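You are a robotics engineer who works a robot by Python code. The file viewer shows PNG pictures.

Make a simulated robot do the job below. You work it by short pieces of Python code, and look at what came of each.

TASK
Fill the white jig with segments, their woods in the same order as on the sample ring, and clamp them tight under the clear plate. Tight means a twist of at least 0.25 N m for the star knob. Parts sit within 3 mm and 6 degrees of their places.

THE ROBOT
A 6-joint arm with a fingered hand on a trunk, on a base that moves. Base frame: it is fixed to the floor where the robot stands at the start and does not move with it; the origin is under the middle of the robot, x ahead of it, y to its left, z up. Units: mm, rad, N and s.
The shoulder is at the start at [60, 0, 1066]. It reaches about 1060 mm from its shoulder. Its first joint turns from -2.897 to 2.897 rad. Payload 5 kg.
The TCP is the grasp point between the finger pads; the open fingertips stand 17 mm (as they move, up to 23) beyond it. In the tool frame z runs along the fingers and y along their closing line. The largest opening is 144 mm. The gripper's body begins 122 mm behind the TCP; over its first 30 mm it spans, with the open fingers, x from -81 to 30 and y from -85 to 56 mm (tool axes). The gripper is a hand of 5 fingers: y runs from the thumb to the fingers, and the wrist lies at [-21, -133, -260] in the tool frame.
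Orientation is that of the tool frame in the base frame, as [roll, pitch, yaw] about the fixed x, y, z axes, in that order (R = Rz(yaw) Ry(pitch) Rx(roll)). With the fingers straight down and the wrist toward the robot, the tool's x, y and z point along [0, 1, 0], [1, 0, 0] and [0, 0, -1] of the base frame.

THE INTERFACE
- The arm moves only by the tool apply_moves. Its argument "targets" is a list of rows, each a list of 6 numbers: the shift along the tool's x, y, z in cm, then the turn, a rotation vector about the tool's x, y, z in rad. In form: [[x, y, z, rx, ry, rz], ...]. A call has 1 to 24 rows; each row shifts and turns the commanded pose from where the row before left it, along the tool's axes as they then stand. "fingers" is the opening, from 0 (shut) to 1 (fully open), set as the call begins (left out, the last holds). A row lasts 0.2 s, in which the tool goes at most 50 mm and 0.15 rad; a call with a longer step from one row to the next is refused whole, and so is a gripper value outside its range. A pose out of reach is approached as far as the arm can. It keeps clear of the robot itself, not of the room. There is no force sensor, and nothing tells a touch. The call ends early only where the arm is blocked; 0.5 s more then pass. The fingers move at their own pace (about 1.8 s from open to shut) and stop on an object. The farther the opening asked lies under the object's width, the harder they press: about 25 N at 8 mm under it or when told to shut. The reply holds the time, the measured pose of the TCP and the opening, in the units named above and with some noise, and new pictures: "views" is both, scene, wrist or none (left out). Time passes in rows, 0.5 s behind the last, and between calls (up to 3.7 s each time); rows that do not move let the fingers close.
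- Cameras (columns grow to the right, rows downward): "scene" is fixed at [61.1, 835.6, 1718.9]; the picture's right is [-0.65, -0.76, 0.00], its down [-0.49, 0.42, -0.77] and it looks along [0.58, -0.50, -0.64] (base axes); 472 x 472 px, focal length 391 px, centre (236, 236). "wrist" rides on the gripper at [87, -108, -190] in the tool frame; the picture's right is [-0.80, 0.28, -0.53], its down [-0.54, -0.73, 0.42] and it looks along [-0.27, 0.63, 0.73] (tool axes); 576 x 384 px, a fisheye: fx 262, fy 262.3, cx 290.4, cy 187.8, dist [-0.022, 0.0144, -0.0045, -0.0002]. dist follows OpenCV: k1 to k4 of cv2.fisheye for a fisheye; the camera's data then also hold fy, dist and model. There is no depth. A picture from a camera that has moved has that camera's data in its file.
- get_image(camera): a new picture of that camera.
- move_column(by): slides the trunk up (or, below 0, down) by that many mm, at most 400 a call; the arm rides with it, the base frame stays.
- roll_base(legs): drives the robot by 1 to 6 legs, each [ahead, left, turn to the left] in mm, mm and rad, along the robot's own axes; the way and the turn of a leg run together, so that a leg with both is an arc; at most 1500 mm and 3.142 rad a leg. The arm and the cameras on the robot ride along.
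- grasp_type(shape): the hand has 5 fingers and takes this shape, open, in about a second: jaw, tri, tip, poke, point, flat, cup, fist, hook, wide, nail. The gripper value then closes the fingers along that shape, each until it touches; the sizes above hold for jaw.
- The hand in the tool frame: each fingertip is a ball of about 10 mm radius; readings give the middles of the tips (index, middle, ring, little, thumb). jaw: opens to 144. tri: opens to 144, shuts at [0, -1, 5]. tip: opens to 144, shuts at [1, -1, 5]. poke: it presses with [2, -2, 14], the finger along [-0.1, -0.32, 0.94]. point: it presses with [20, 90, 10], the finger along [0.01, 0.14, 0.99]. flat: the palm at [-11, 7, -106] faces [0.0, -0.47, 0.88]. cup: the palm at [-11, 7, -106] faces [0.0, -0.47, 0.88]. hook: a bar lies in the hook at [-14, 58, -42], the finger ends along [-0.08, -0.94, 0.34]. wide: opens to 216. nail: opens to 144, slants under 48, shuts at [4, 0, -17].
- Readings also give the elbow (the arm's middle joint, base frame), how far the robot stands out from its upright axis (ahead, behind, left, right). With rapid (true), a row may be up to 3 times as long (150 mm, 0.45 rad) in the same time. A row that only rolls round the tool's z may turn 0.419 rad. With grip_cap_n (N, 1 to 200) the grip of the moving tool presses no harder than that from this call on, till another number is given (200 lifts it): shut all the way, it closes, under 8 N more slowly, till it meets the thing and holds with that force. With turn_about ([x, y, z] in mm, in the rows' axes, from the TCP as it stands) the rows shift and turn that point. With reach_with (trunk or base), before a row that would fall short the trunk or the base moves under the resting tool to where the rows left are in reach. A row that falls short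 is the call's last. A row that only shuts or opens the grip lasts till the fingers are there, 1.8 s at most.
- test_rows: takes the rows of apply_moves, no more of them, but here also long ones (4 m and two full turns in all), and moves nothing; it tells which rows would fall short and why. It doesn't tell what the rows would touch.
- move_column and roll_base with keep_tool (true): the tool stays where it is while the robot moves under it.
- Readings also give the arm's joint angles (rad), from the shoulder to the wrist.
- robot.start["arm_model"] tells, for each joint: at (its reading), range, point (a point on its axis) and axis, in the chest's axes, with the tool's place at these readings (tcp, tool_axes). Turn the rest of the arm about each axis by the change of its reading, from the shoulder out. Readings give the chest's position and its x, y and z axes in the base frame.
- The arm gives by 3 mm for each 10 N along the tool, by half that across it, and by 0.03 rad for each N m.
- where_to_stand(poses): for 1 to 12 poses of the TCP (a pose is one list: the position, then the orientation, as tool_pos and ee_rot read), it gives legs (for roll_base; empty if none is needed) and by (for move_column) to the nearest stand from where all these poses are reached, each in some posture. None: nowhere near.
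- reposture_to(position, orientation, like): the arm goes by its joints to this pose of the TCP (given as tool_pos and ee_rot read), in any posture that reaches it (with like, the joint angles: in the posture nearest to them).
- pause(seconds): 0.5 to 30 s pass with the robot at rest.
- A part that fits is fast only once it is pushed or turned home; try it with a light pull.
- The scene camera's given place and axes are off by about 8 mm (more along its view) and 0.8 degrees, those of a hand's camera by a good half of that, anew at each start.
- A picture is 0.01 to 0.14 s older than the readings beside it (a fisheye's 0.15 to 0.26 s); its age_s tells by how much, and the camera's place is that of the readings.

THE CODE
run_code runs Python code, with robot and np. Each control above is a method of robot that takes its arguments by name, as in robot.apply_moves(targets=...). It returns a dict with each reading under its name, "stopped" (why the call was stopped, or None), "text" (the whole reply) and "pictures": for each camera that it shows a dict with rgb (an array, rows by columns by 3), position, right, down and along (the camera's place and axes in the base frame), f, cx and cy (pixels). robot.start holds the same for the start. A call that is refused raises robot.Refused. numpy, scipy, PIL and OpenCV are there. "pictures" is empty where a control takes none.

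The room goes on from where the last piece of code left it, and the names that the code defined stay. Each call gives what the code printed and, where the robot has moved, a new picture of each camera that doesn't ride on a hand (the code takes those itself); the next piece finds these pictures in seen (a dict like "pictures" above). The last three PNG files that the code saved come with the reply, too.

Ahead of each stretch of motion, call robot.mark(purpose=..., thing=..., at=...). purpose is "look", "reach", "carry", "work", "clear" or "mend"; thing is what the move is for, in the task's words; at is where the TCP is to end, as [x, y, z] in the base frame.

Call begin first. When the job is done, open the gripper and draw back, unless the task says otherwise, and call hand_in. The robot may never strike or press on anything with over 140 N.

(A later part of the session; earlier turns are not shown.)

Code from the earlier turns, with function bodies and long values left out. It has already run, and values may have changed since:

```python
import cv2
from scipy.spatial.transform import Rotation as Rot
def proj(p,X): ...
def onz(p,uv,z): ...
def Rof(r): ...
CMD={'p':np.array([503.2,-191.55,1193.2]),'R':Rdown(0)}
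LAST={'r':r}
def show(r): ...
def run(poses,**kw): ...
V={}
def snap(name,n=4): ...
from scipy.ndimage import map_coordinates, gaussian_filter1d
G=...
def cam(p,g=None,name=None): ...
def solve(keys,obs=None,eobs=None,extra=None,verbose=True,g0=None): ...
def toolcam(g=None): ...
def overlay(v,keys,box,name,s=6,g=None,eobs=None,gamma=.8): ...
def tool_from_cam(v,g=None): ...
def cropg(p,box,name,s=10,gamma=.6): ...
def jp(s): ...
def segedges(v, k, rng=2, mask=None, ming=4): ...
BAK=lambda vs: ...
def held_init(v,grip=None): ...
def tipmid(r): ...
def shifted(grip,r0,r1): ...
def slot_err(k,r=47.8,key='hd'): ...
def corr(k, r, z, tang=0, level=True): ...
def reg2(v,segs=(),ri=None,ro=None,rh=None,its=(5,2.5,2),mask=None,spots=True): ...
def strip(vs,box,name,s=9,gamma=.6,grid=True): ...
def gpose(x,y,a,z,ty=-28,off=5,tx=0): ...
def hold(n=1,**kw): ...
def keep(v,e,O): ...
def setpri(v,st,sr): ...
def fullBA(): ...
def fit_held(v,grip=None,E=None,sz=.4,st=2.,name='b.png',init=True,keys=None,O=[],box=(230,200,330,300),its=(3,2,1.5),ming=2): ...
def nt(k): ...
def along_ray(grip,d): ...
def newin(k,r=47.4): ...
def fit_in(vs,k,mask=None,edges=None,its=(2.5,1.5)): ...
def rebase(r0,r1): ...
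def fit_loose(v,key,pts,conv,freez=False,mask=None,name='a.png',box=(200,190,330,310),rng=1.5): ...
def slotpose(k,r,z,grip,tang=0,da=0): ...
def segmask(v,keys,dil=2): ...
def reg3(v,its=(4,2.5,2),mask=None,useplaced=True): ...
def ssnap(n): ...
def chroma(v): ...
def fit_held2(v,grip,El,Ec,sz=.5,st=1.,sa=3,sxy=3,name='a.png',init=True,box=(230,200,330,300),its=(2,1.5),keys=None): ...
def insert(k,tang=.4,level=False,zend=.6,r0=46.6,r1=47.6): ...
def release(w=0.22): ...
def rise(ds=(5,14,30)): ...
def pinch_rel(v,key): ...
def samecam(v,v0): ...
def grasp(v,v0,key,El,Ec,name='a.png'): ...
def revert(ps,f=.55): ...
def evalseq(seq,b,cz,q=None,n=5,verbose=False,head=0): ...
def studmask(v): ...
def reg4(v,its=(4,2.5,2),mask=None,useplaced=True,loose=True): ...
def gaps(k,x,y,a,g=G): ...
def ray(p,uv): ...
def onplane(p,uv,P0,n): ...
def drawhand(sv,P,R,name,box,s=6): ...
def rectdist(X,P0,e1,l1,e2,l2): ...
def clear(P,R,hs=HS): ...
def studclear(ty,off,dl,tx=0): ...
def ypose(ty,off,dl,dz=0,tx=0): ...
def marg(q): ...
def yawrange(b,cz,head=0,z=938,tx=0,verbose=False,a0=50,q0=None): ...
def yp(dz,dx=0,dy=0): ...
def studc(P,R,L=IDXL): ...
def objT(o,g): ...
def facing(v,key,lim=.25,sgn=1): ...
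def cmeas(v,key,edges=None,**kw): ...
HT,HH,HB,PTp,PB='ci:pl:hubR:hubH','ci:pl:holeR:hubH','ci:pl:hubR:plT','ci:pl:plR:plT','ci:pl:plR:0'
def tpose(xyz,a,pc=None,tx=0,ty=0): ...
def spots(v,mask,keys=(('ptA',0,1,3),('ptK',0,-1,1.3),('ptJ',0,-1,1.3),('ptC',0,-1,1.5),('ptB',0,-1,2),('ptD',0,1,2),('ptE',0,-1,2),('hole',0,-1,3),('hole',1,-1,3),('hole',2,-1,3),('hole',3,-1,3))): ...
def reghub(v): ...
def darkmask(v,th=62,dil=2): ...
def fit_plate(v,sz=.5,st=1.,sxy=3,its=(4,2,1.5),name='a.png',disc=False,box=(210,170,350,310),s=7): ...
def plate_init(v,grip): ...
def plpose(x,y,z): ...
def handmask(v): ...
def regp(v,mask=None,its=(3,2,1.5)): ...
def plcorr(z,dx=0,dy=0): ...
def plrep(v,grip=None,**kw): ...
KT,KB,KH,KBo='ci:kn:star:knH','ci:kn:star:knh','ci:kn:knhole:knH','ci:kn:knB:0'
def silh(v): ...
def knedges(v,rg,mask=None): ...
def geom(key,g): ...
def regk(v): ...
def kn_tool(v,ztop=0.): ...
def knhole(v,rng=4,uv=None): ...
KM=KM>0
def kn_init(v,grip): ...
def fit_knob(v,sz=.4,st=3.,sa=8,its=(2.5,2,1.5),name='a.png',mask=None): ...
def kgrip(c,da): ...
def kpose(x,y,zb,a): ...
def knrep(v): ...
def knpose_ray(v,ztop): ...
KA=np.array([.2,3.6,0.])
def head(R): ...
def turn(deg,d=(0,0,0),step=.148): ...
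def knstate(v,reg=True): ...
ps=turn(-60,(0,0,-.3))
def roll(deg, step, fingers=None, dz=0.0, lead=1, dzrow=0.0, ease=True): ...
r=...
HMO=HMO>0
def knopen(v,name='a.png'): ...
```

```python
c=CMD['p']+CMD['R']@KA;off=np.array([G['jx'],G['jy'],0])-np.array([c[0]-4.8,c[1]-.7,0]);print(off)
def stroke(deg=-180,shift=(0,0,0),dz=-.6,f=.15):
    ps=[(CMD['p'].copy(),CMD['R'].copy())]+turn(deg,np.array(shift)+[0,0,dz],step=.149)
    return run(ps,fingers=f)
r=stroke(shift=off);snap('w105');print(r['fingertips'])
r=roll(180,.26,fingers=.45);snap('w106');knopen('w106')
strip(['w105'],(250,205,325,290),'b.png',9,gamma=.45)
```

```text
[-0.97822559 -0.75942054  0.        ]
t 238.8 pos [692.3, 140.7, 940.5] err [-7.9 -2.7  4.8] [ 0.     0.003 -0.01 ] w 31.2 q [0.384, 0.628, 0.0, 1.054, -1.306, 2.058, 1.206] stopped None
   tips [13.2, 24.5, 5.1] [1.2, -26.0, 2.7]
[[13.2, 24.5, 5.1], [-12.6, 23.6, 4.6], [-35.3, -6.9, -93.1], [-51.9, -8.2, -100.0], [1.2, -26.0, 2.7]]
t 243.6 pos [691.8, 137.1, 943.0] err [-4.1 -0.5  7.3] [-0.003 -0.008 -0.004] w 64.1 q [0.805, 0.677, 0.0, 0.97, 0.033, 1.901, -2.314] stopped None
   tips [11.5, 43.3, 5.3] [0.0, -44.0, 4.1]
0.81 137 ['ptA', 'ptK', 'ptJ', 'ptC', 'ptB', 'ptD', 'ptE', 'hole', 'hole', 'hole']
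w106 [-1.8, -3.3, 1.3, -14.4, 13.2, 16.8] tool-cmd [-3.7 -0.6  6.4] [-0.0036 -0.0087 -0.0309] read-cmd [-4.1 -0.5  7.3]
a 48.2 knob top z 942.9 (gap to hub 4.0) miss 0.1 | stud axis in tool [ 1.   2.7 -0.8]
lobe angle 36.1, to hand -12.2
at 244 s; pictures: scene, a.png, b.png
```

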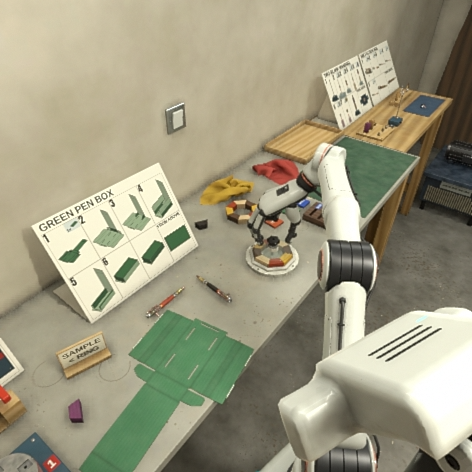

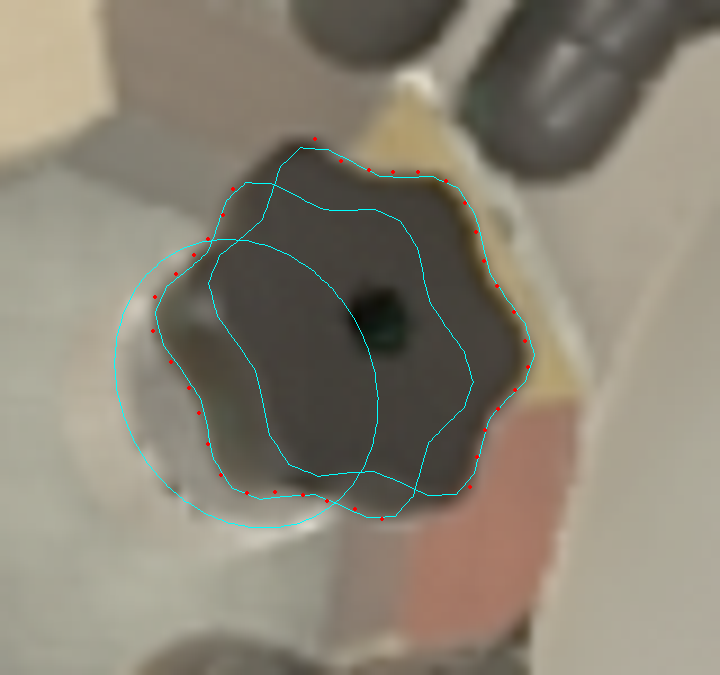

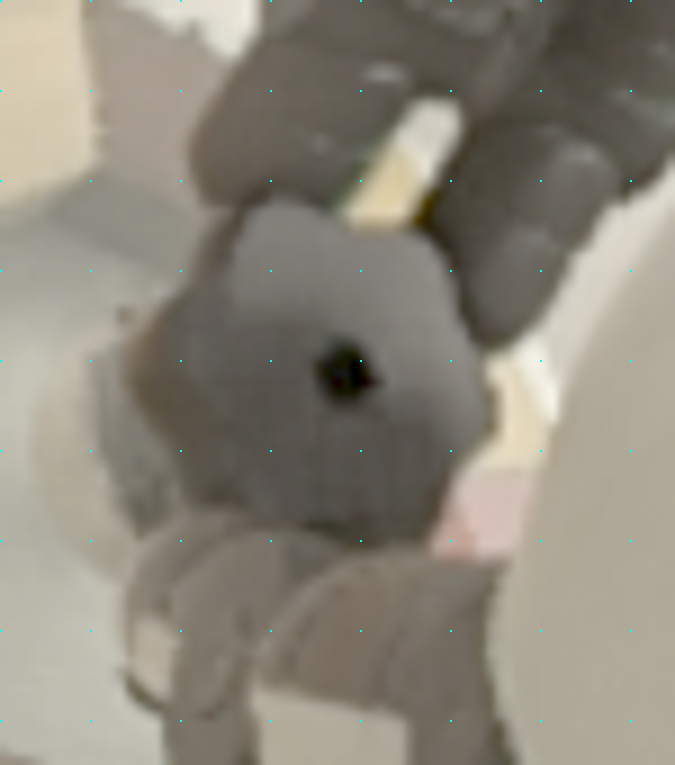

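```python
def yawerr(r): return Rot.from_matrix(Rof(r)@CMD['R'].T).as_rotvec()[2]
def tipphase(r):
    f=np.array(r['fingertips']);return [round(float(np.degrees(np.arctan2(f[i][0]-KA[0],f[i][1]-KA[1]))%360),0) for i in (0,1,4)]
NV=107;ENDS=['w105']
for it in range(2):
    r=stroke(dz=-.8 if it==0 else -.6);v='w%d'%NV;NV+=1;snap(v);ENDS.append(v);print('yaw err %.4f'%yawerr(r),tipphase(r),r['fingertips'][1])
    if yawerr(r)>0.0 or abs(r['fingertips'][4][0])>3.5: print('resistance');break
    r=roll(180,.26,fingers=.45);v='w%d'%NV;NV+=1;snap(v);knopen(v)
strip(ENDS[-3:],(255,205,320,290),'b.png',7,gamma=.45)
```

```text
t 249.4 pos [692.3, 142.1, 941.0] err [-7.9 -1.3  6.1] [-0.005 -0.001 -0.01 ] w 29.5 q [0.384, 0.625, 0.0, 1.059, -1.302, 2.051, 1.215] stopped None
   tips [13.3, 26.3, 4.9] [-0.5, -25.4, 3.8]
yaw err -0.0099 [30.0, 329.0, 181.0] [-12.6, 24.7, 5.4]
t 253.9 pos [690.7, 136.7, 942.1] err [-5.2 -0.9  7.2] [-0.003 -0.003 -0.003] w 64.5 q [0.805, 0.679, 0.0, 0.969, 0.03, 1.904, -2.316] stopped None
   tips [11.7, 42.9, 5.2] [-0.7, -43.0, 5.0]
0.83 137 ['ptA', 'ptK', 'ptJ', 'ptC', 'ptB', 'ptD', 'ptE', 'hole', 'hole', 'hole']
w108 [-0.6, -2.4, -0.5, -13.9, 12.1, 15.5] tool-cmd [-4.4 -0.9  8.1] [-0.0043 -0.0064 -0.0271] read-cmd [-5.2 -0.9  7.2]
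a 48.4 knob top z 942.4 (gap to hub 3.6) miss 0.1 | stud axis in tool [0.7 3.5 0.5]
lobe angle 38.0, to hand -10.5
t 259.8 pos [693.2, 140.6, 940.6] err [-7.  -2.8  6.3] [-0.004 -0.003 -0.005] w 34.1 q [0.384, 0.627, 0.0, 1.058, -1.302, 2.049, 1.211] stopped None
   tips [12.8, 26.3, 4.9] [0.1, -25.6, 2.5]
yaw err -0.0049 [29.0, 330.0, 180.0] [-12.7, 25.9, 3.8]
t 264.4 pos [690.6, 135.0, 941.7] err [-5.3 -2.6  7.4] [-0.004  0.001 -0.003] w 65.4 q [0.805, 0.681, 0.0, 0.967, 0.026, 1.906, -2.314] stopped None
   tips [12.2, 42.7, 6.6] [0.3, -43.8, 3.2]
0.69 137 ['ptA', 'ptK', 'ptJ', 'ptC', 'ptB', 'ptD', 'ptE', 'hole', 'hole', 'hole']
w110 [-0.7, -0.6, -0.6, -2.4, 7.6, 0.5] tool-cmd [-4.6 -1.4  7.6] [-0.0066 -0.0054 -0.0119] read-cmd [-5.3 -2.6  7.4]
a 49.3 knob top z 941.9 (gap to hub 3.1) miss 0.0 | stud axis in tool [ 0.8  4.  -0.1]
lobe angle 39.4, to hand -9.9
at 264 s; pictures: scene, a.png, b.png
```

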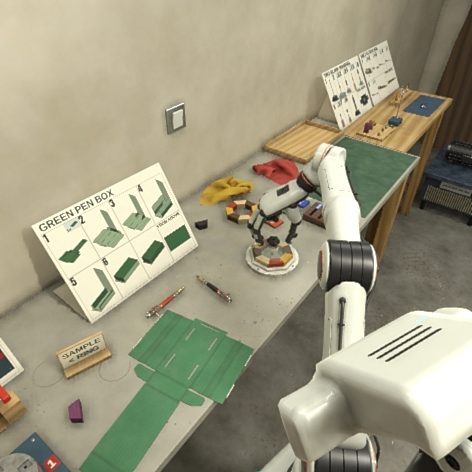

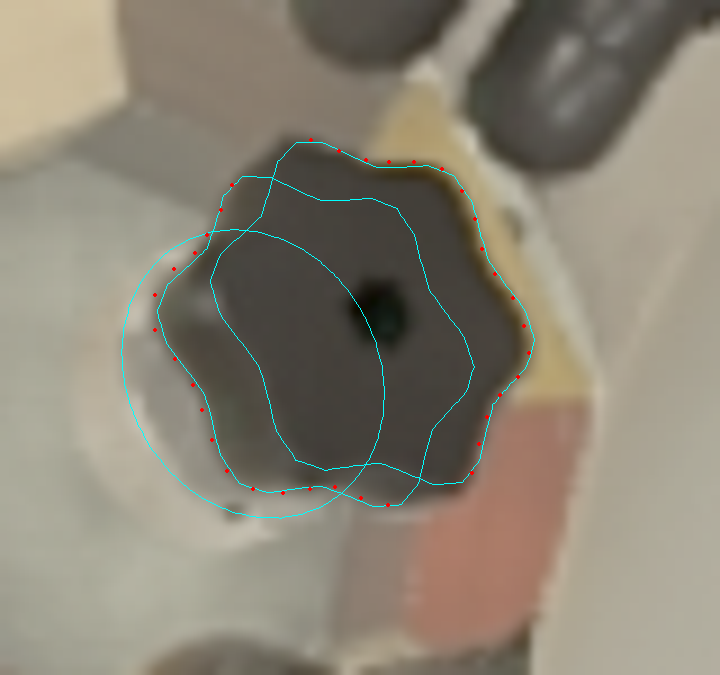

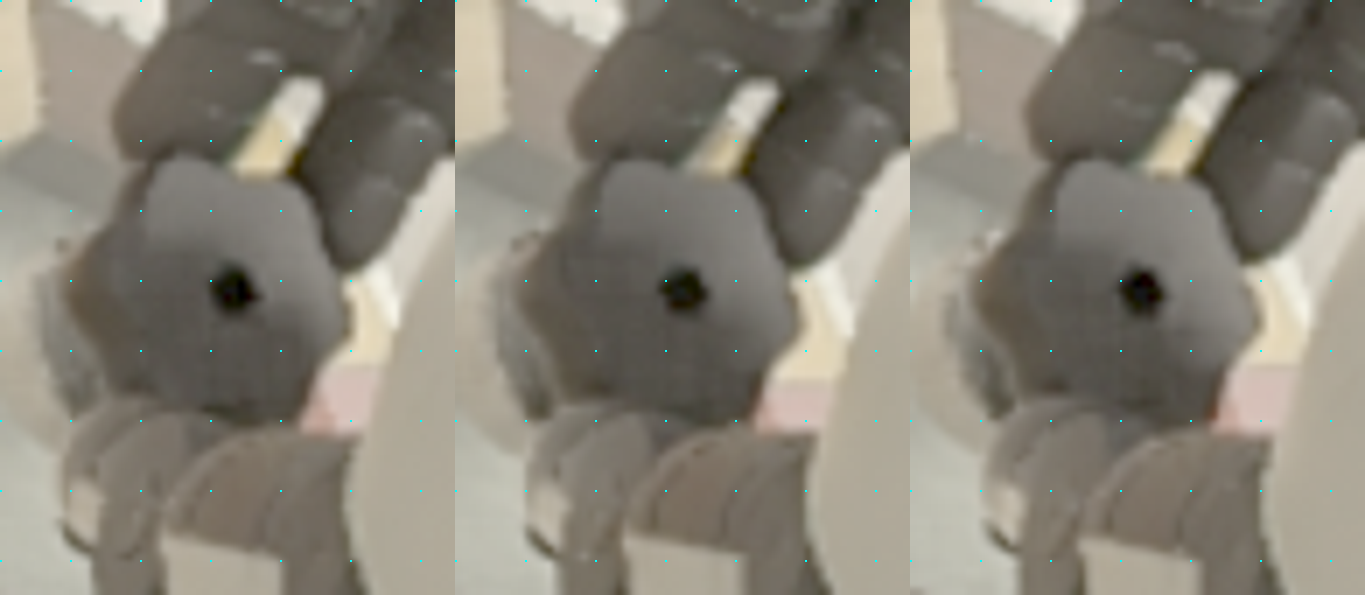

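```python
def endphase(v):
    # turn of the knob's outline in the hand picture against the free-running reference
    def pol(v):
        h_=knhole(v,uv=np.array([287.5,246.3]));p=toolcam();c=onz(p,h_,-1.);th=np.radians(np.arange(0,360,1.));rr=np.arange(13,23,.5)
        X=c+np.stack([rr[:,None]*np.sin(th),rr[:,None]*np.cos(th),0*rr[:,None]*th],-1);uv=proj(p,X)
        return map_coordinates(V[v]['rgb'].astype(float).mean(2),[uv[...,1],uv[...,0]],order=1)
    A,B=pol('w105'),pol(v);sel=np.r_[235:300]
    sc_=[np.corrcoef(A[:,sel].ravel(),np.roll(B,-k,1)[:,sel].ravel())[0,1] for k in range(-30,31)]
    return int(np.argmax(sc_))-30,round(max(sc_),2)
print([endphase(v) for v in ENDS+['w103']])
def cycle(dzr=0.,dz=-.6):
    global NV
    r=stroke(dz=dz);v='w%d'%NV;NV+=1;snap(v);ENDS.append(v);ph=endphase(v);print('yaw err %.4f'%yawerr(r),tipphase(r),'phase',ph)
    if yawerr(r)>0.0 or abs(r['fingertips'][4][0])>3.5 or abs(ph[0])>5 or r['stopped']: print('resistance');return False
    r=roll(180,.26,fingers=.45,dz=dzr);v='w%d'%NV;NV+=1;snap(v);knopen(v);return True
if cycle(-1.3): cycle()
strip(ENDS[-3:],(255,205,320,290),'b.png',7,gamma=.45)
```

```text
[(0, np.float64(1.0)), (0, np.float64(0.99)), (2, np.float64(0.99)), (9, np.float64(0.94))]
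t 270.3 pos [693.2, 140.8, 939.9] err [-7.  -2.6  6.2] [ 0.002 -0.    -0.005] w 32.1 q [0.384, 0.627, 0.0, 1.056, -1.302, 2.054, 1.203] stopped None
   tips [13.4, 25.9, 6.4] [0.0, -24.9, 3.0]
yaw err -0.0049 [31.0, 329.0, 180.0] phase (0, np.float64(0.99))
t 275.0 pos [690.3, 136.2, 941.5] err [-5.6 -1.4  9.1] [-0.003 -0.006 -0.004] w 65.3 q [0.806, 0.675, 0.0, 0.977, 0.035, 1.895, -2.316] stopped None
   tips [11.7, 43.5, 5.1] [-0.6, -43.9, 4.4]
0.79 138 ['ptA', 'ptK', 'ptJ', 'ptC', 'ptB', 'ptD', 'ptE', 'hole', 'hole', 'hole']
w112 [-2.5, -1.5, -1.3, -12.1, 10.8, 14.0] tool-cmd [-5.1 -1.3  8.9] [-0.0046 -0.0076 -0.0258] read-cmd [-5.6 -1.4  9.1]
a 48.5 knob top z 941.2 (gap to hub 2.3) miss 0.1 | stud axis in tool [0.4 4.3 0.1]
lobe angle 38.3, to hand -10.3
t 280.8 pos [692.6, 141.8, 939.5] err [-7.6 -1.6  7.7] [-0.006 -0.003 -0.003] w 33.9 q [0.382, 0.621, 0.0, 1.068, -1.3, 2.04, 1.216] stopped None
   tips [11.9, 26.1, 4.6] [-0.8, -24.6, 3.1]
yaw err -0.0029 [27.0, 329.0, 182.0] phase (1, np.float64(0.98))
t 285.4 pos [691.3, 136.1, 941.0] err [-4.6 -1.5  9.2] [-0.007 -0.002 -0.   ] w 64.2 q [0.805, 0.679, 0.0, 0.972, 0.028, 1.902, -2.318] stopped None
   tips [12.1, 42.0, 5.2] [0.1, -44.3, 3.8]
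0.75 136 ['ptA', 'ptK', 'ptJ', 'ptC', 'ptB', 'ptD', 'ptE', 'hole', 'hole', 'hole']
w114 [-1.2, -1.4, -0.5, -8.4, 12.7, 11.1] tool-cmd [-4.2 -1.4  8.5] [-0.004  -0.0065 -0.0202] read-cmd [-4.6 -1.5  9.2]
a 48.8 knob top z 940.5 (gap to hub 1.6) miss 0.0 | stud axis in tool [ 1.2  3.7 -0.2]
lobe angle 39.7, to hand -9.2
at 285 s; pictures: scene, a.png, b.png
```

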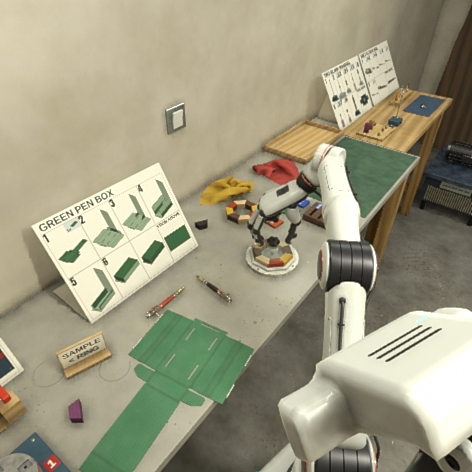

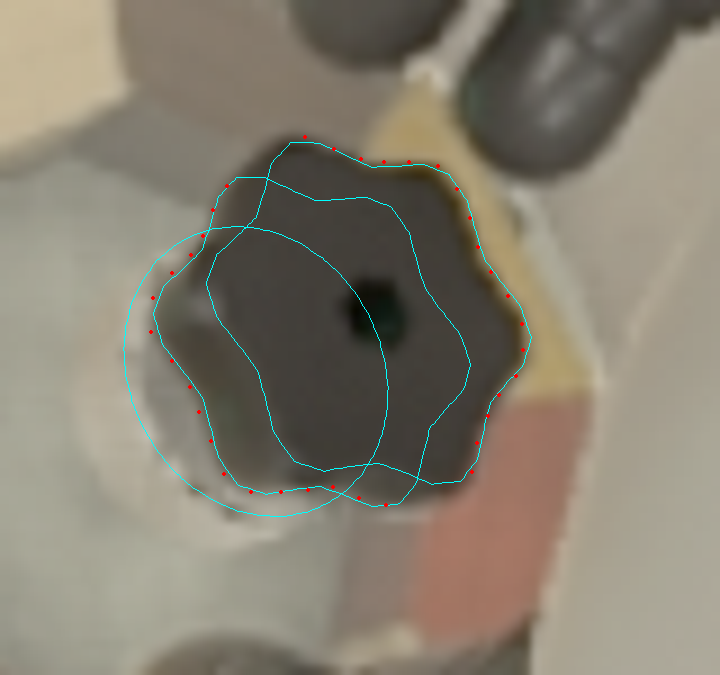

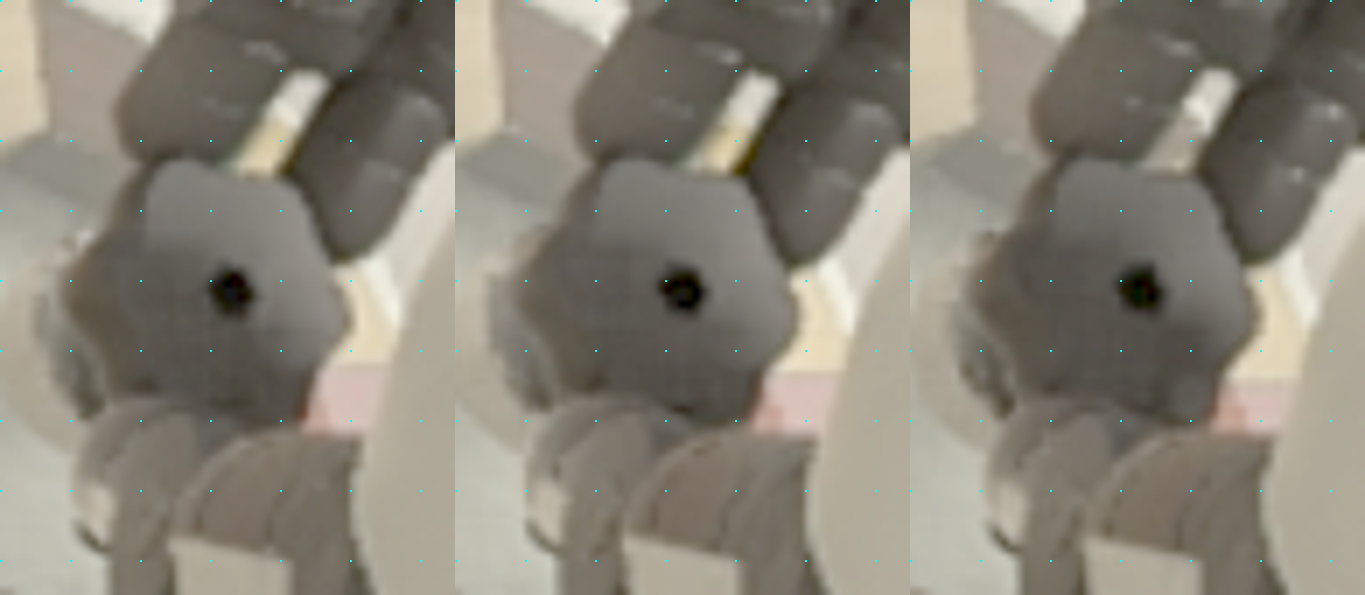

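```python
def tipx(r): return [r['fingertips'][i][0] for i in (0,1,4)]
def handphase(v):
    # the knob's lobe angle to the hand, from its outline
    kn_init(v,kgrip(kn_tool(v,-1.)[0],-10));G['knrx']=G['knry']=0.;a0=head(tool_from_cam(v)[1])
    im=V[v]['rgb'].astype(np.float32);p=cam(V[v],G,v);best=[]
    for da in range(-30,30,1):
        G['kna']=a0+da;ia,ib=silh(v);s_=[]
        for key,idx in((KT,ia),(KB,ib)):
            Pp=proj(p,geom(key,G));uv=Pp[idx];t=np.roll(Pp,-1,0)[idx]-np.roll(Pp,1,0)[idx];n=np.c_[t[:,1],-t[:,0]];n/=np.linalg.norm(n,axis=1)[:,None];n*=np.sign(((uv-Pp.mean(0))*n).sum(1))[:,None]
            ok=~KM[uv[:,1].round().astype(int),uv[:,0].round().astype(int)]
            f=lambda q:map_coordinates(im.mean(2),[q[:,1],q[:,0]],order=1);s_+=list(np.clip(f(uv+n)-f(uv-n),0,50)[ok])
        best.append(np.mean(s_))
    return int(np.argmax(gaussian_filter1d(np.array(best),1.5,mode='wrap')))-30
print([handphase(v) for v in ENDS+['w100','w101','w102','w103']])
LOG=[]
def piece(deg,first=False,dz=-.15,pre=0.):
    global NV
    ps=[]
    if first:
        if pre: ps=[(CMD['p']+[0,0,pre],CMD['R'].copy())]
        pl=ps[-1] if ps else (CMD['p'].copy(),CMD['R'].copy());ps+=[pl]*(2 if pre else 1)
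    ps+=[(p_+[0,0,pre],R_) for p_,R_ in turn(deg,(0,0,dz),step=.149)]
    r=run(ps,**(dict(fingers=.15) if first else {}));v='w%d'%NV;NV+=1;snap(v);ph=handphase(v)
    print('  ',v,'a %.0f yaw err %.4f'%(head(CMD['R']),yawerr(r)),'tips x',tipx(r),'phase',ph);LOG.append((v,head(CMD['R']),yawerr(r),tipx(r),ph))
    return not (ph>-2 or ph<-22 or yawerr(r)>.008 or abs(tipx(r)[2])>3.5 or r['stopped'])
for i in range(4):
    if not piece(-45,i==0,pre=-1.5 if i==0 else 0.): print('resistance');break
strip([l[0] for l in LOG[-3:]],(255,205,320,290),'b.png',7,gamma=.45)
```

```text
[-8, -8, -7, -8, -8, -13, -9, -16, -10]
t 287.6 pos [687.9, 138.1, 938.7] err [-6.5 -1.9  8.6] [ 0.005 -0.005 -0.   ] w 34.3 q [0.785, 0.339, 0.0, 1.491, 0.305, 1.117, -1.44] stopped None
   tips [12.3, 27.1, 4.8] [0.3, -24.7, 3.0]
   w115 a 5 yaw err -0.0001 tips x [12.3, -12.9, 0.3] phase -9
t 289.2 pos [688.9, 140.9, 938.8] err [-6.2 -1.8  8.8] [-0.001  0.001 -0.002] w 34.1 q [0.611, 0.183, 0.0, 1.695, -0.278, 0.721, -0.04] stopped None
   tips [12.3, 27.1, 4.8] [0.1, -23.9, 2.9]
   w116 a -40 yaw err -0.0017 tips x [12.3, -12.9, 0.1] phase -10
t 290.8 pos [691.4, 142.3, 937.9] err [-6.1 -1.8  8.1] [-0.002 -0.007 -0.002] w 34.1 q [0.428, 0.298, 0.0, 1.546, -0.991, 1.223, 0.991] stopped None
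   tips [12.3, 27.1, 4.8] [0.2, -25.3, 3.8]
   w117 a -85 yaw err -0.0023 tips x [12.3, -12.9, 0.2] phase -11
t 292.3 pos [694.4, 142.3, 939.0] err [-5.8 -1.1  9.3] [-0.008 -0.004  0.002] w 34.1 q [0.38, 0.618, 0.0, 1.077, -1.295, 2.03, 1.225] stopped None
   tips [12.3, 27.1, 4.8] [-0.7, -23.9, 2.6]
   w118 a -130 yaw err 0.0021 tips x [12.3, -12.9, -0.7] phase -8
at 292 s; pictures: scene, b.png
```

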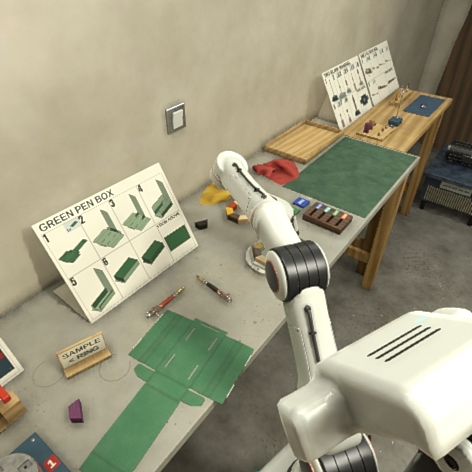

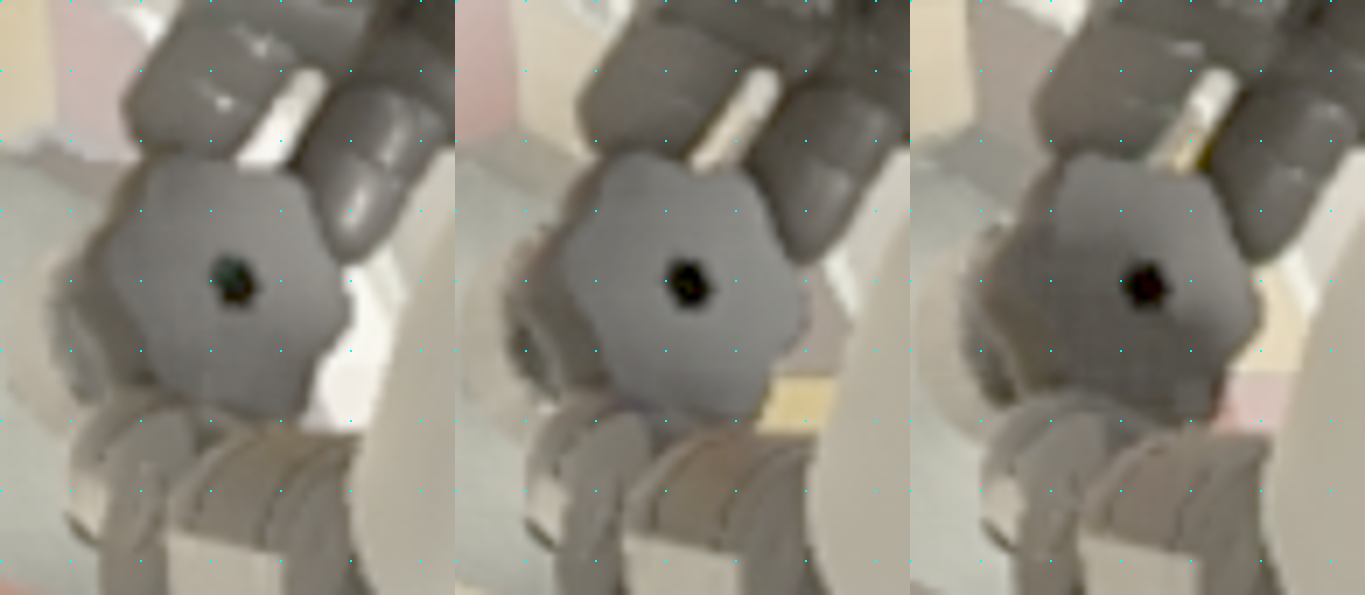

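```python
def back():
    global NV
    r=roll(50-head(CMD['R']) if head(CMD['R'])<50 else 0,.26,fingers=.45);v='w%d'%NV;NV+=1;snap(v);knopen(v);return r
back()
for i in range(4):
    if not piece(-45,i==0): print('resistance');break
strip([l[0] for l in LOG[-3:]],(255,205,320,290),'b.png',7,gamma=.45)
```

```text
t 296.9 pos [690.0, 135.2, 938.9] err [-5.9 -2.4  9.2] [ 0.001  0.004 -0.002] w 64.6 q [0.806, 0.684, 0.0, 0.97, 0.028, 1.904, -2.316] stopped None
   tips [11.9, 42.0, 5.8] [0.1, -43.0, 3.7]
0.71 139 ['ptA', 'ptK', 'ptJ', 'ptC', 'ptB', 'ptD', 'ptE', 'hole', 'hole', 'hole']
w119 [-0.8, -0.3, 0.4, -0.1, 6.6, -0.9] tool-cmd [-4.7 -0.7  9.7] [-0.0008 -0.0048 -0.007 ] read-cmd [-5.9 -2.4  9.2]
a 49.6 knob top z 939.9 (gap to hub 1.1) miss 0.3 | stud axis in tool [ 0.3  3.5 -0.6]
lobe angle 40.4, to hand -9.2
t 299.6 pos [689.2, 138.8, 938.8] err [-5.2 -1.2  9.3] [ 0.    -0.006 -0.   ] w 32.6 q [0.782, 0.335, 0.0, 1.496, 0.307, 1.11, -1.442] stopped None
   tips [12.9, 26.2, 5.8] [-0.5, -25.2, 2.5]
   w120 a 5 yaw err -0.0001 tips x [12.9, -13.0, -0.5] phase -9
t 301.2 pos [689.1, 139.9, 937.2] err [-6.  -2.8  7.8] [-0.002 -0.004  0.001] w 32.5 q [0.613, 0.182, 0.0, 1.7, -0.276, 0.712, -0.04] stopped None
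   tips [12.9, 26.2, 5.8] [-0.5, -25.2, 2.5]
   w121 a -40 yaw err 0.0013 tips x [12.9, -13.6, -0.5] phase -9
t 302.8 pos [691.3, 141.1, 937.0] err [-6.2 -3.   7.8] [-0.003 -0.011 -0.001] w 33.2 q [0.428, 0.297, 0.0, 1.55, -0.991, 1.218, 0.993] stopped None
   tips [12.0, 25.7, 5.6] [-0.5, -25.2, 2.5]
   w122 a -85 yaw err -0.0013 tips x [12.0, -13.6, -0.5] phase -11
t 304.3 pos [692.0, 140.0, 938.2] err [-8.2 -3.4  9.1] [-0.005  0.006 -0.002] w 33.2 q [0.382, 0.628, 0.0, 1.061, -1.306, 2.047, 1.21] stopped None
   tips [12.0, 25.7, 5.6] [-0.4, -25.4, 3.1]
   w123 a -130 yaw err -0.0019 tips x [12.0, -12.9, -0.4] phase -7
at 304 s; pictures: scene, a.png, b.png
```

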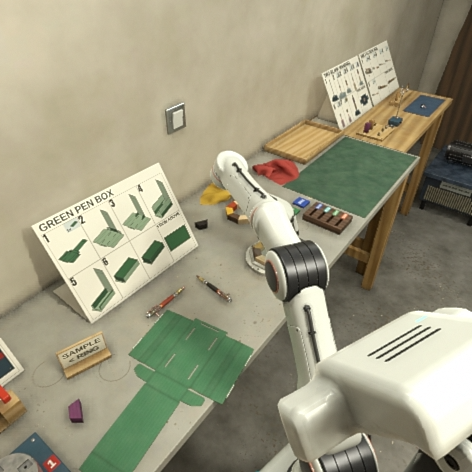

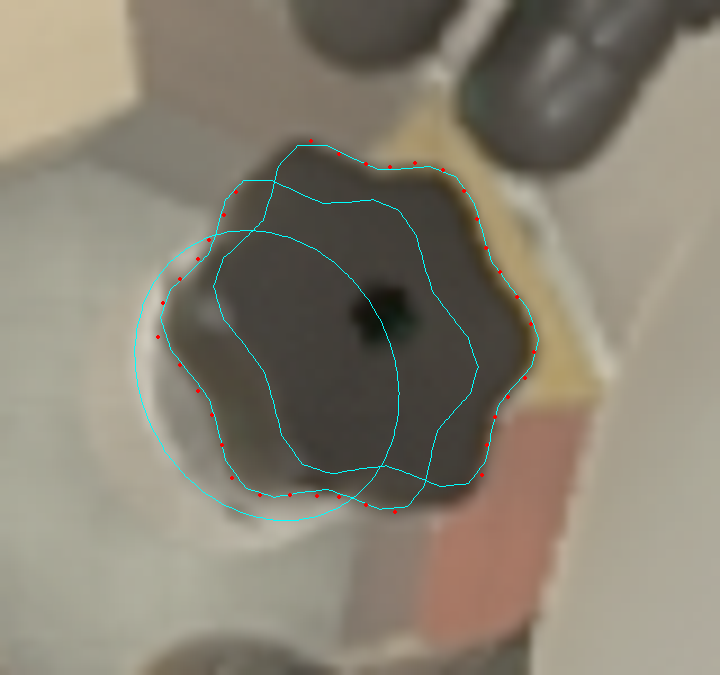

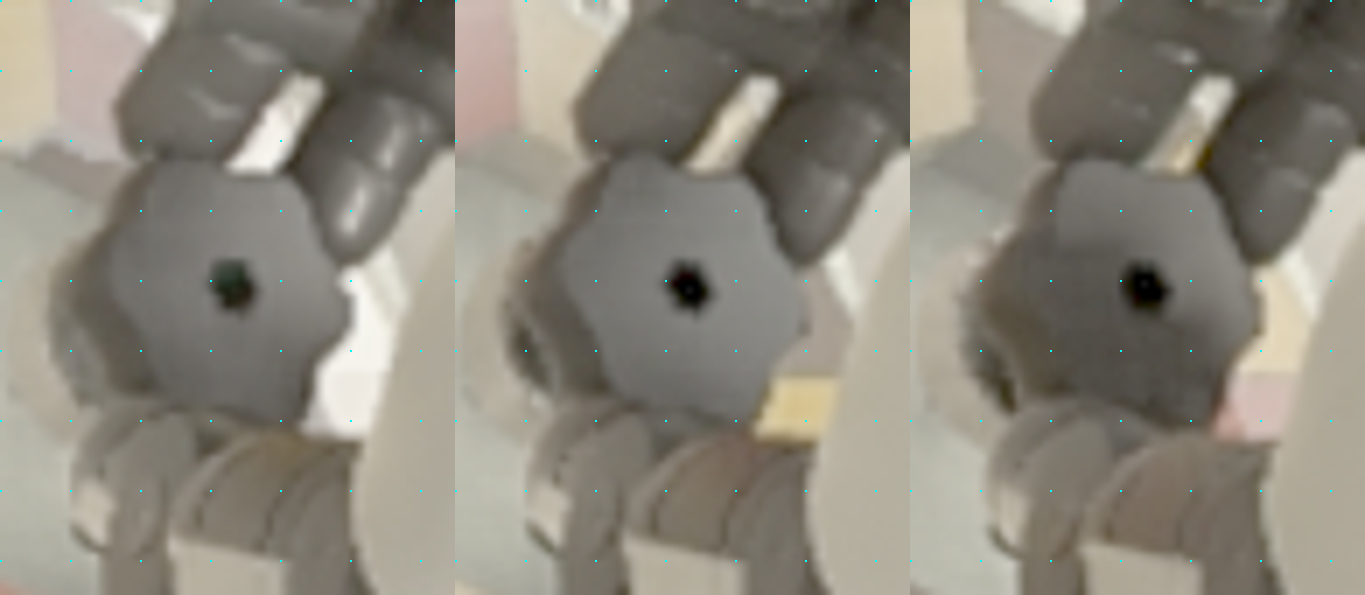

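```python
back()
for i in range(4):
    if not piece(-45,i==0): print('resistance');break
strip([l[0] for l in LOG[-3:]],(255,205,320,290),'b.png',7,gamma=.45)
```

```text
t 309.0 pos [690.9, 136.7, 938.8] err [-5.  -0.9  9.7] [ 0.002  0.003 -0.003] w 65.3 q [0.805, 0.681, 0.0, 0.974, 0.028, 1.902, -2.314] stopped None
   tips [12.2, 41.8, 5.4] [-0.1, -43.9, 4.8]
0.73 138 ['ptA', 'ptK', 'ptJ', 'ptC', 'ptB', 'ptD', 'ptE', 'hole', 'hole', 'hole']
w124 [-0.8, 1.3, 0.7, -0.5, 1.5, -3.4] tool-cmd [-4.7  0.1  9.9] [-0.0025 -0.0006 -0.003 ] read-cmd [-5.  -0.9  9.7]
a 49.8 knob top z 939.3 (gap to hub 0.4) miss 0.0 | stud axis in tool [-0.2  2.9 -0.4]
lobe angle 40.8, to hand -9.0
t 311.7 pos [689.0, 140.3, 938.8] err [-5.4  0.3  9.9] [ 0.003 -0.004  0.005] w 30.7 q [0.782, 0.337, 0.0, 1.492, 0.307, 1.117, -1.447] stopped None
   tips [13.5, 25.0, 5.5] [-4.0, -25.3, 2.8]
   w125 a 5 yaw err 0.0049 tips x [13.5, -12.1, -4.0] phase -2
resistance
at 312 s; pictures: scene, a.png, b.png
```

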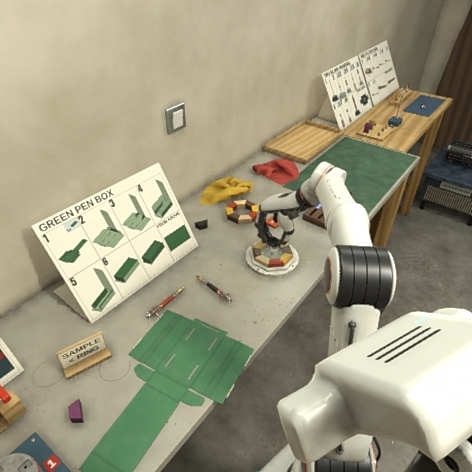

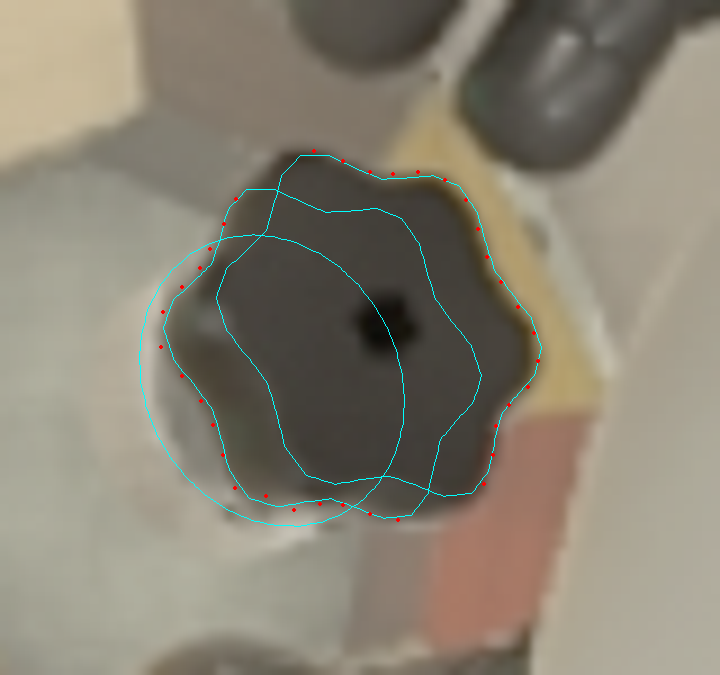

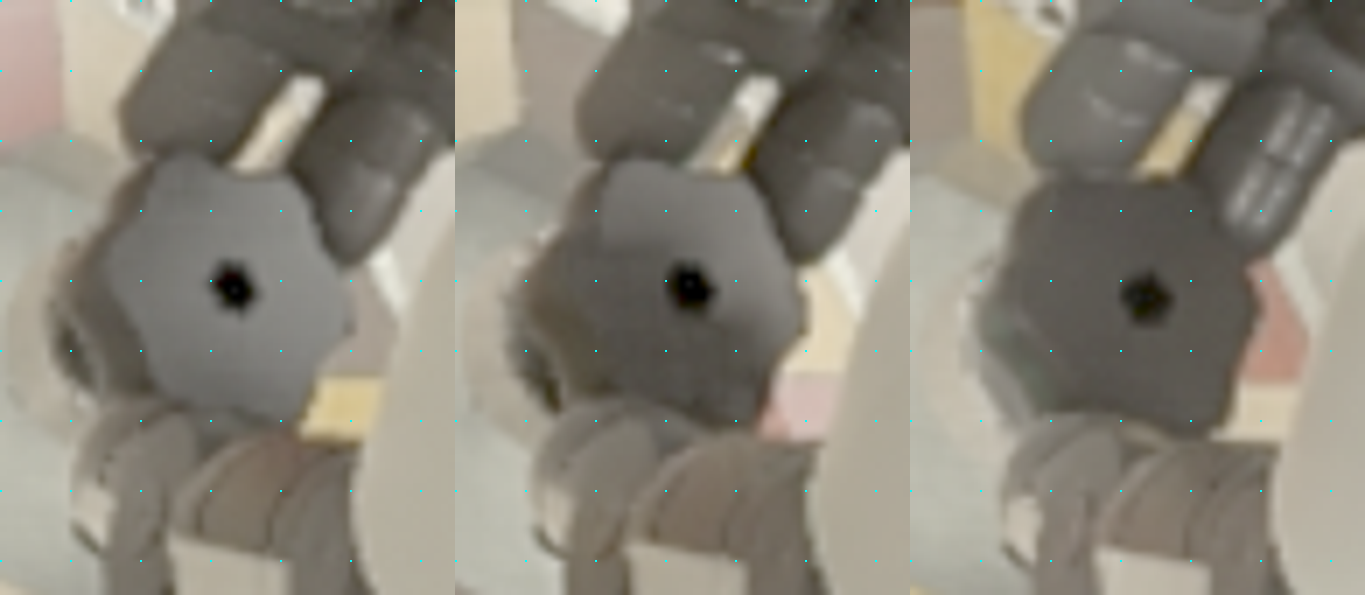

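```python
def tstep(deg,f=None):
    global NV
    ps=turn(deg,step=.1);r=run(ps,**({} if f is None else dict(fingers=f)));y1=yawerr(r);r=hold();v='w%d'%NV;NV+=1;snap(v);regp(v);ph=handphase(v)
    P,R=tool_from_cam(v);yc=Rot.from_matrix(R@CMD['R'].T).as_rotvec()[2]
    print('  ',v,'a %.0f twist read %.4f %.4f cam %.4f'%(head(CMD['R']),y1,yawerr(r),yc),'tips',[r['fingertips'][i] for i in (0,1,4)],'phase',ph,'lobe %.1f'%((head(R)+ph)%60));return v
for v in ('w115','w120','w116','w121','w125'):
    regp(v);P,R=tool_from_cam(v);print(v,'lobe %.1f'%((head(R)+handphase(v))%60))
v=tstep(-10)
strip(['w120','w125',v],(255,205,320,290),'b.png',7,gamma=.45)
```

```text
0.95 143 ['ptA', 'ptJ', 'ptB', 'ptD', 'ptE', 'hole', 'hole']
w115 [3.2, 4.1, -1.0, 21.7, -20.1, -35.1] tool-cmd [-4.4 -0.   8.4] [ 0.0051 -0.002   0.0458] read-cmd [-6.5 -1.9  8.6]
w115 lobe 58.6
0.72 147 ['ptA', 'ptJ', 'ptB', 'ptD', 'ptE', 'hole', 'hole', 'hole']
w120 [2.2, 0.7, -1.3, 8.1, -6.1, -11.3] tool-cmd [-4.1  0.5  9. ] [ 0.0016 -0.0065  0.0151] read-cmd [-5.2 -1.2  9.3]
w120 lobe 56.9
0.96 143 ['ptJ', 'ptB', 'ptD', 'ptE', 'hole', 'hole', 'hole']
w116 [2.1, 2.8, -1.3, 21.9, -21.5, -39.1] tool-cmd [-3.9 -0.2  8.8] [0.0005 0.0044 0.0457] read-cmd [-6.2 -1.8  8.8]
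w116 lobe 12.6
1.03 145 ['ptJ', 'ptB', 'ptD', 'ptE', 'hole', 'hole', 'hole']
w121 [3.5, 2.5, 0.4, 20.9, -21.5, -38.0] tool-cmd [-3.4 -0.5  8.6] [-0.0005  0.0026  0.0461] read-cmd [-6.  -2.8  7.8]
w121 lobe 13.6
0.99 142 ['ptA', 'ptJ', 'ptB', 'ptD', 'ptE', 'hole', 'hole']
w125 [5.7, 5.5, -1.2, 22.7, -24.7, -36.7] tool-cmd [-3.5  1.7 10.3] [ 0.0031 -0.0025  0.054 ] read-cmd [-5.4  0.3  9.9]
w125 lobe 6.1
t 312.4 pos [689.2, 140.6, 938.6] err [-5.2 -0.   9.7] [ 0.003 -0.002  0.014] w 30.5 q [0.756, 0.286, 0.0, 1.562, 0.281, 0.977, -1.215] stopped None
   tips [13.5, 25.0, 5.5] [-4.0, -25.3, 2.8]
t 312.7 pos [689.3, 140.7, 938.6] err [-5.1  0.1  9.7] [ 0.001 -0.004  0.014] w 31.0 q [0.756, 0.284, 0.0, 1.562, 0.281, 0.976, -1.216] stopped None
   tips [12.9, 25.1, 5.2] [-4.0, -25.3, 2.8]
0.7 148 ['ptA', 'ptJ', 'ptB', 'ptD', 'ptE', 'hole', 'hole', 'hole']
w126 [0.5, -0.8, -0.0, -2.6, 1.1, 0.3] tool-cmd [-3.   1.7  9.9] [-0.0011 -0.003   0.0118] read-cmd [-5.1  0.1  9.7]
   w126 a -5 twist read 0.0145 0.0145 cam 0.0118 tips [[12.9, 25.1, 5.2], [-11.4, 26.3, 6.2], [-4.0, -25.3, 2.8]] phase 0 lobe 55.7
at 313 s; pictures: scene, b.png
```

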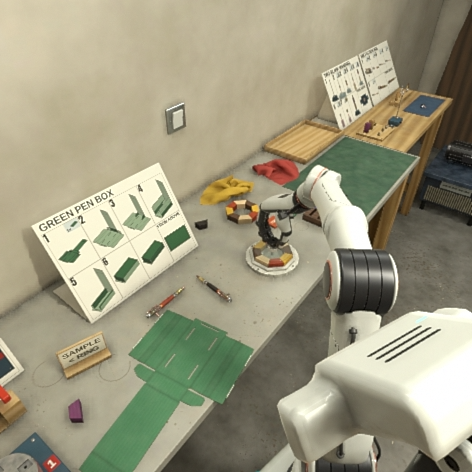

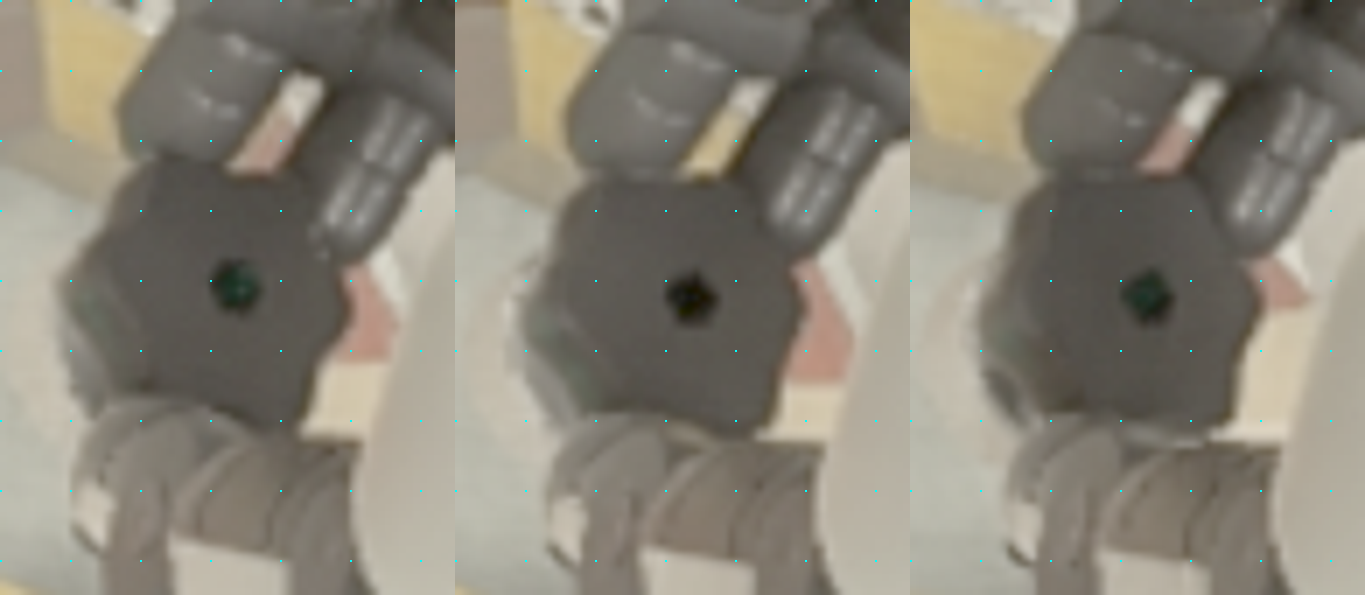

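```python
v2=tstep(-10)
strip(['w125',v,v2],(255,205,320,290),'b.png',7,gamma=.45)
```

```text
t 313.5 pos [690.6, 143.7, 938.9] err [-3.9  2.5 10. ] [ 0.004 -0.007  0.01 ] w 32.5 q [0.721, 0.239, 0.0, 1.625, 0.208, 0.848, -0.93] stopped None
   tips [11.7, 24.1, 5.4] [4.0, -24.5, 3.4]
t 314.0 pos [690.6, 143.9, 938.9] err [-3.9  2.7 10. ] [ 0.002 -0.006  0.01 ] w 32.5 q [0.719, 0.237, 0.0, 1.627, 0.206, 0.846, -0.93] stopped None
   tips [11.7, 24.1, 5.4] [4.0, -24.5, 3.4]
0.6 148 ['ptA', 'ptJ', 'ptB', 'ptD', 'ptE', 'hole', 'hole', 'hole']
w127 [0.1, -0.8, -0.2, -2.2, 2.9, 0.4] tool-cmd [-1.9  3.7  9.6] [ 0.0008 -0.0067  0.0082] read-cmd [-3.9  2.7 10. ]
   w127 a -15 twist read 0.0100 0.0100 cam 0.0082 tips [[11.7, 24.1, 5.4], [-12.1, 26.6, 5.4], [4.0, -24.5, 3.4]] phase 11 lobe 56.5
at 314 s; pictures: scene, b.png
```

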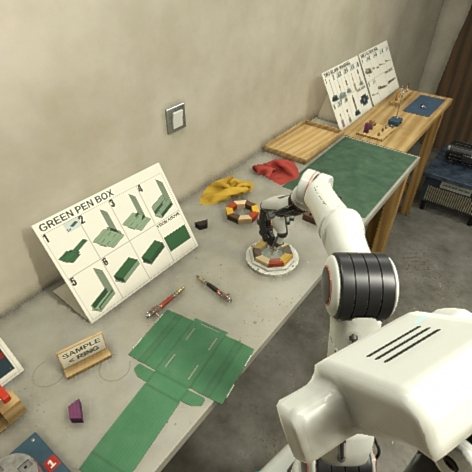

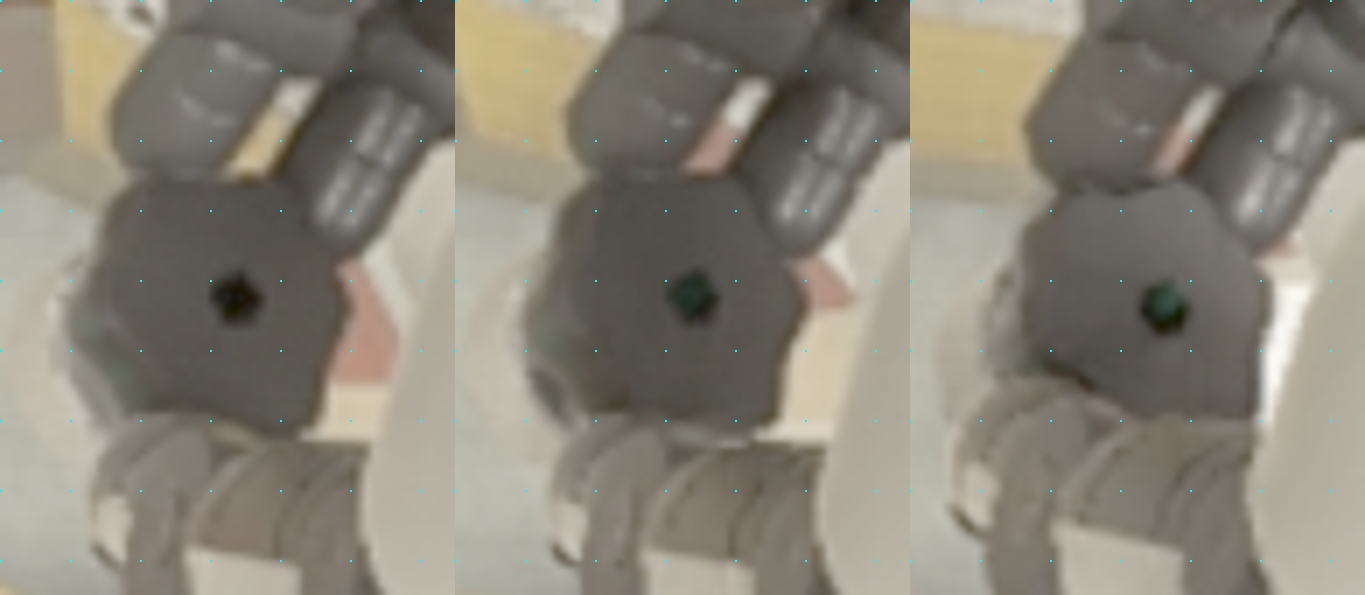

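```python
v3=tstep(-12)
strip([v,v2,v3],(255,205,320,290),'b.png',7,gamma=.45)
```

```text
t 315.0 pos [690.5, 143.2, 939.7] err [-4.2  1.2 10.8] [ 0.004 -0.005  0.008] w 32.5 q [0.67, 0.201, 0.0, 1.674, 0.024, 0.742, -0.529] stopped None
   tips [12.6, 22.9, 5.2] [0.3, -25.2, 3.0]
t 315.2 pos [690.5, 143.2, 939.7] err [-4.2  1.2 10.8] [ 0.002 -0.004  0.008] w 32.5 q [0.668, 0.201, 0.0, 1.674, 0.023, 0.742, -0.527] stopped None
   tips [12.6, 22.9, 5.2] [0.3, -25.2, 3.0]
0.73 146 ['ptA', 'ptJ', 'ptB', 'ptD', 'ptE', 'hole', 'hole', 'hole']
w128 [-0.3, -1.0, 0.2, 0.1, 2.5, -1.0] tool-cmd [-1.7  3.8  9.8] [-0.0007 -0.006   0.0071] read-cmd [-4.2  1.2 10.8]
   w128 a -27 twist read 0.0084 0.0084 cam 0.0071 tips [[12.6, 22.9, 5.2], [-11.5, 27.6, 6.6], [0.3, -25.2, 3.0]] phase 22 lobe 55.4
at 315 s; pictures: scene, b.png
```

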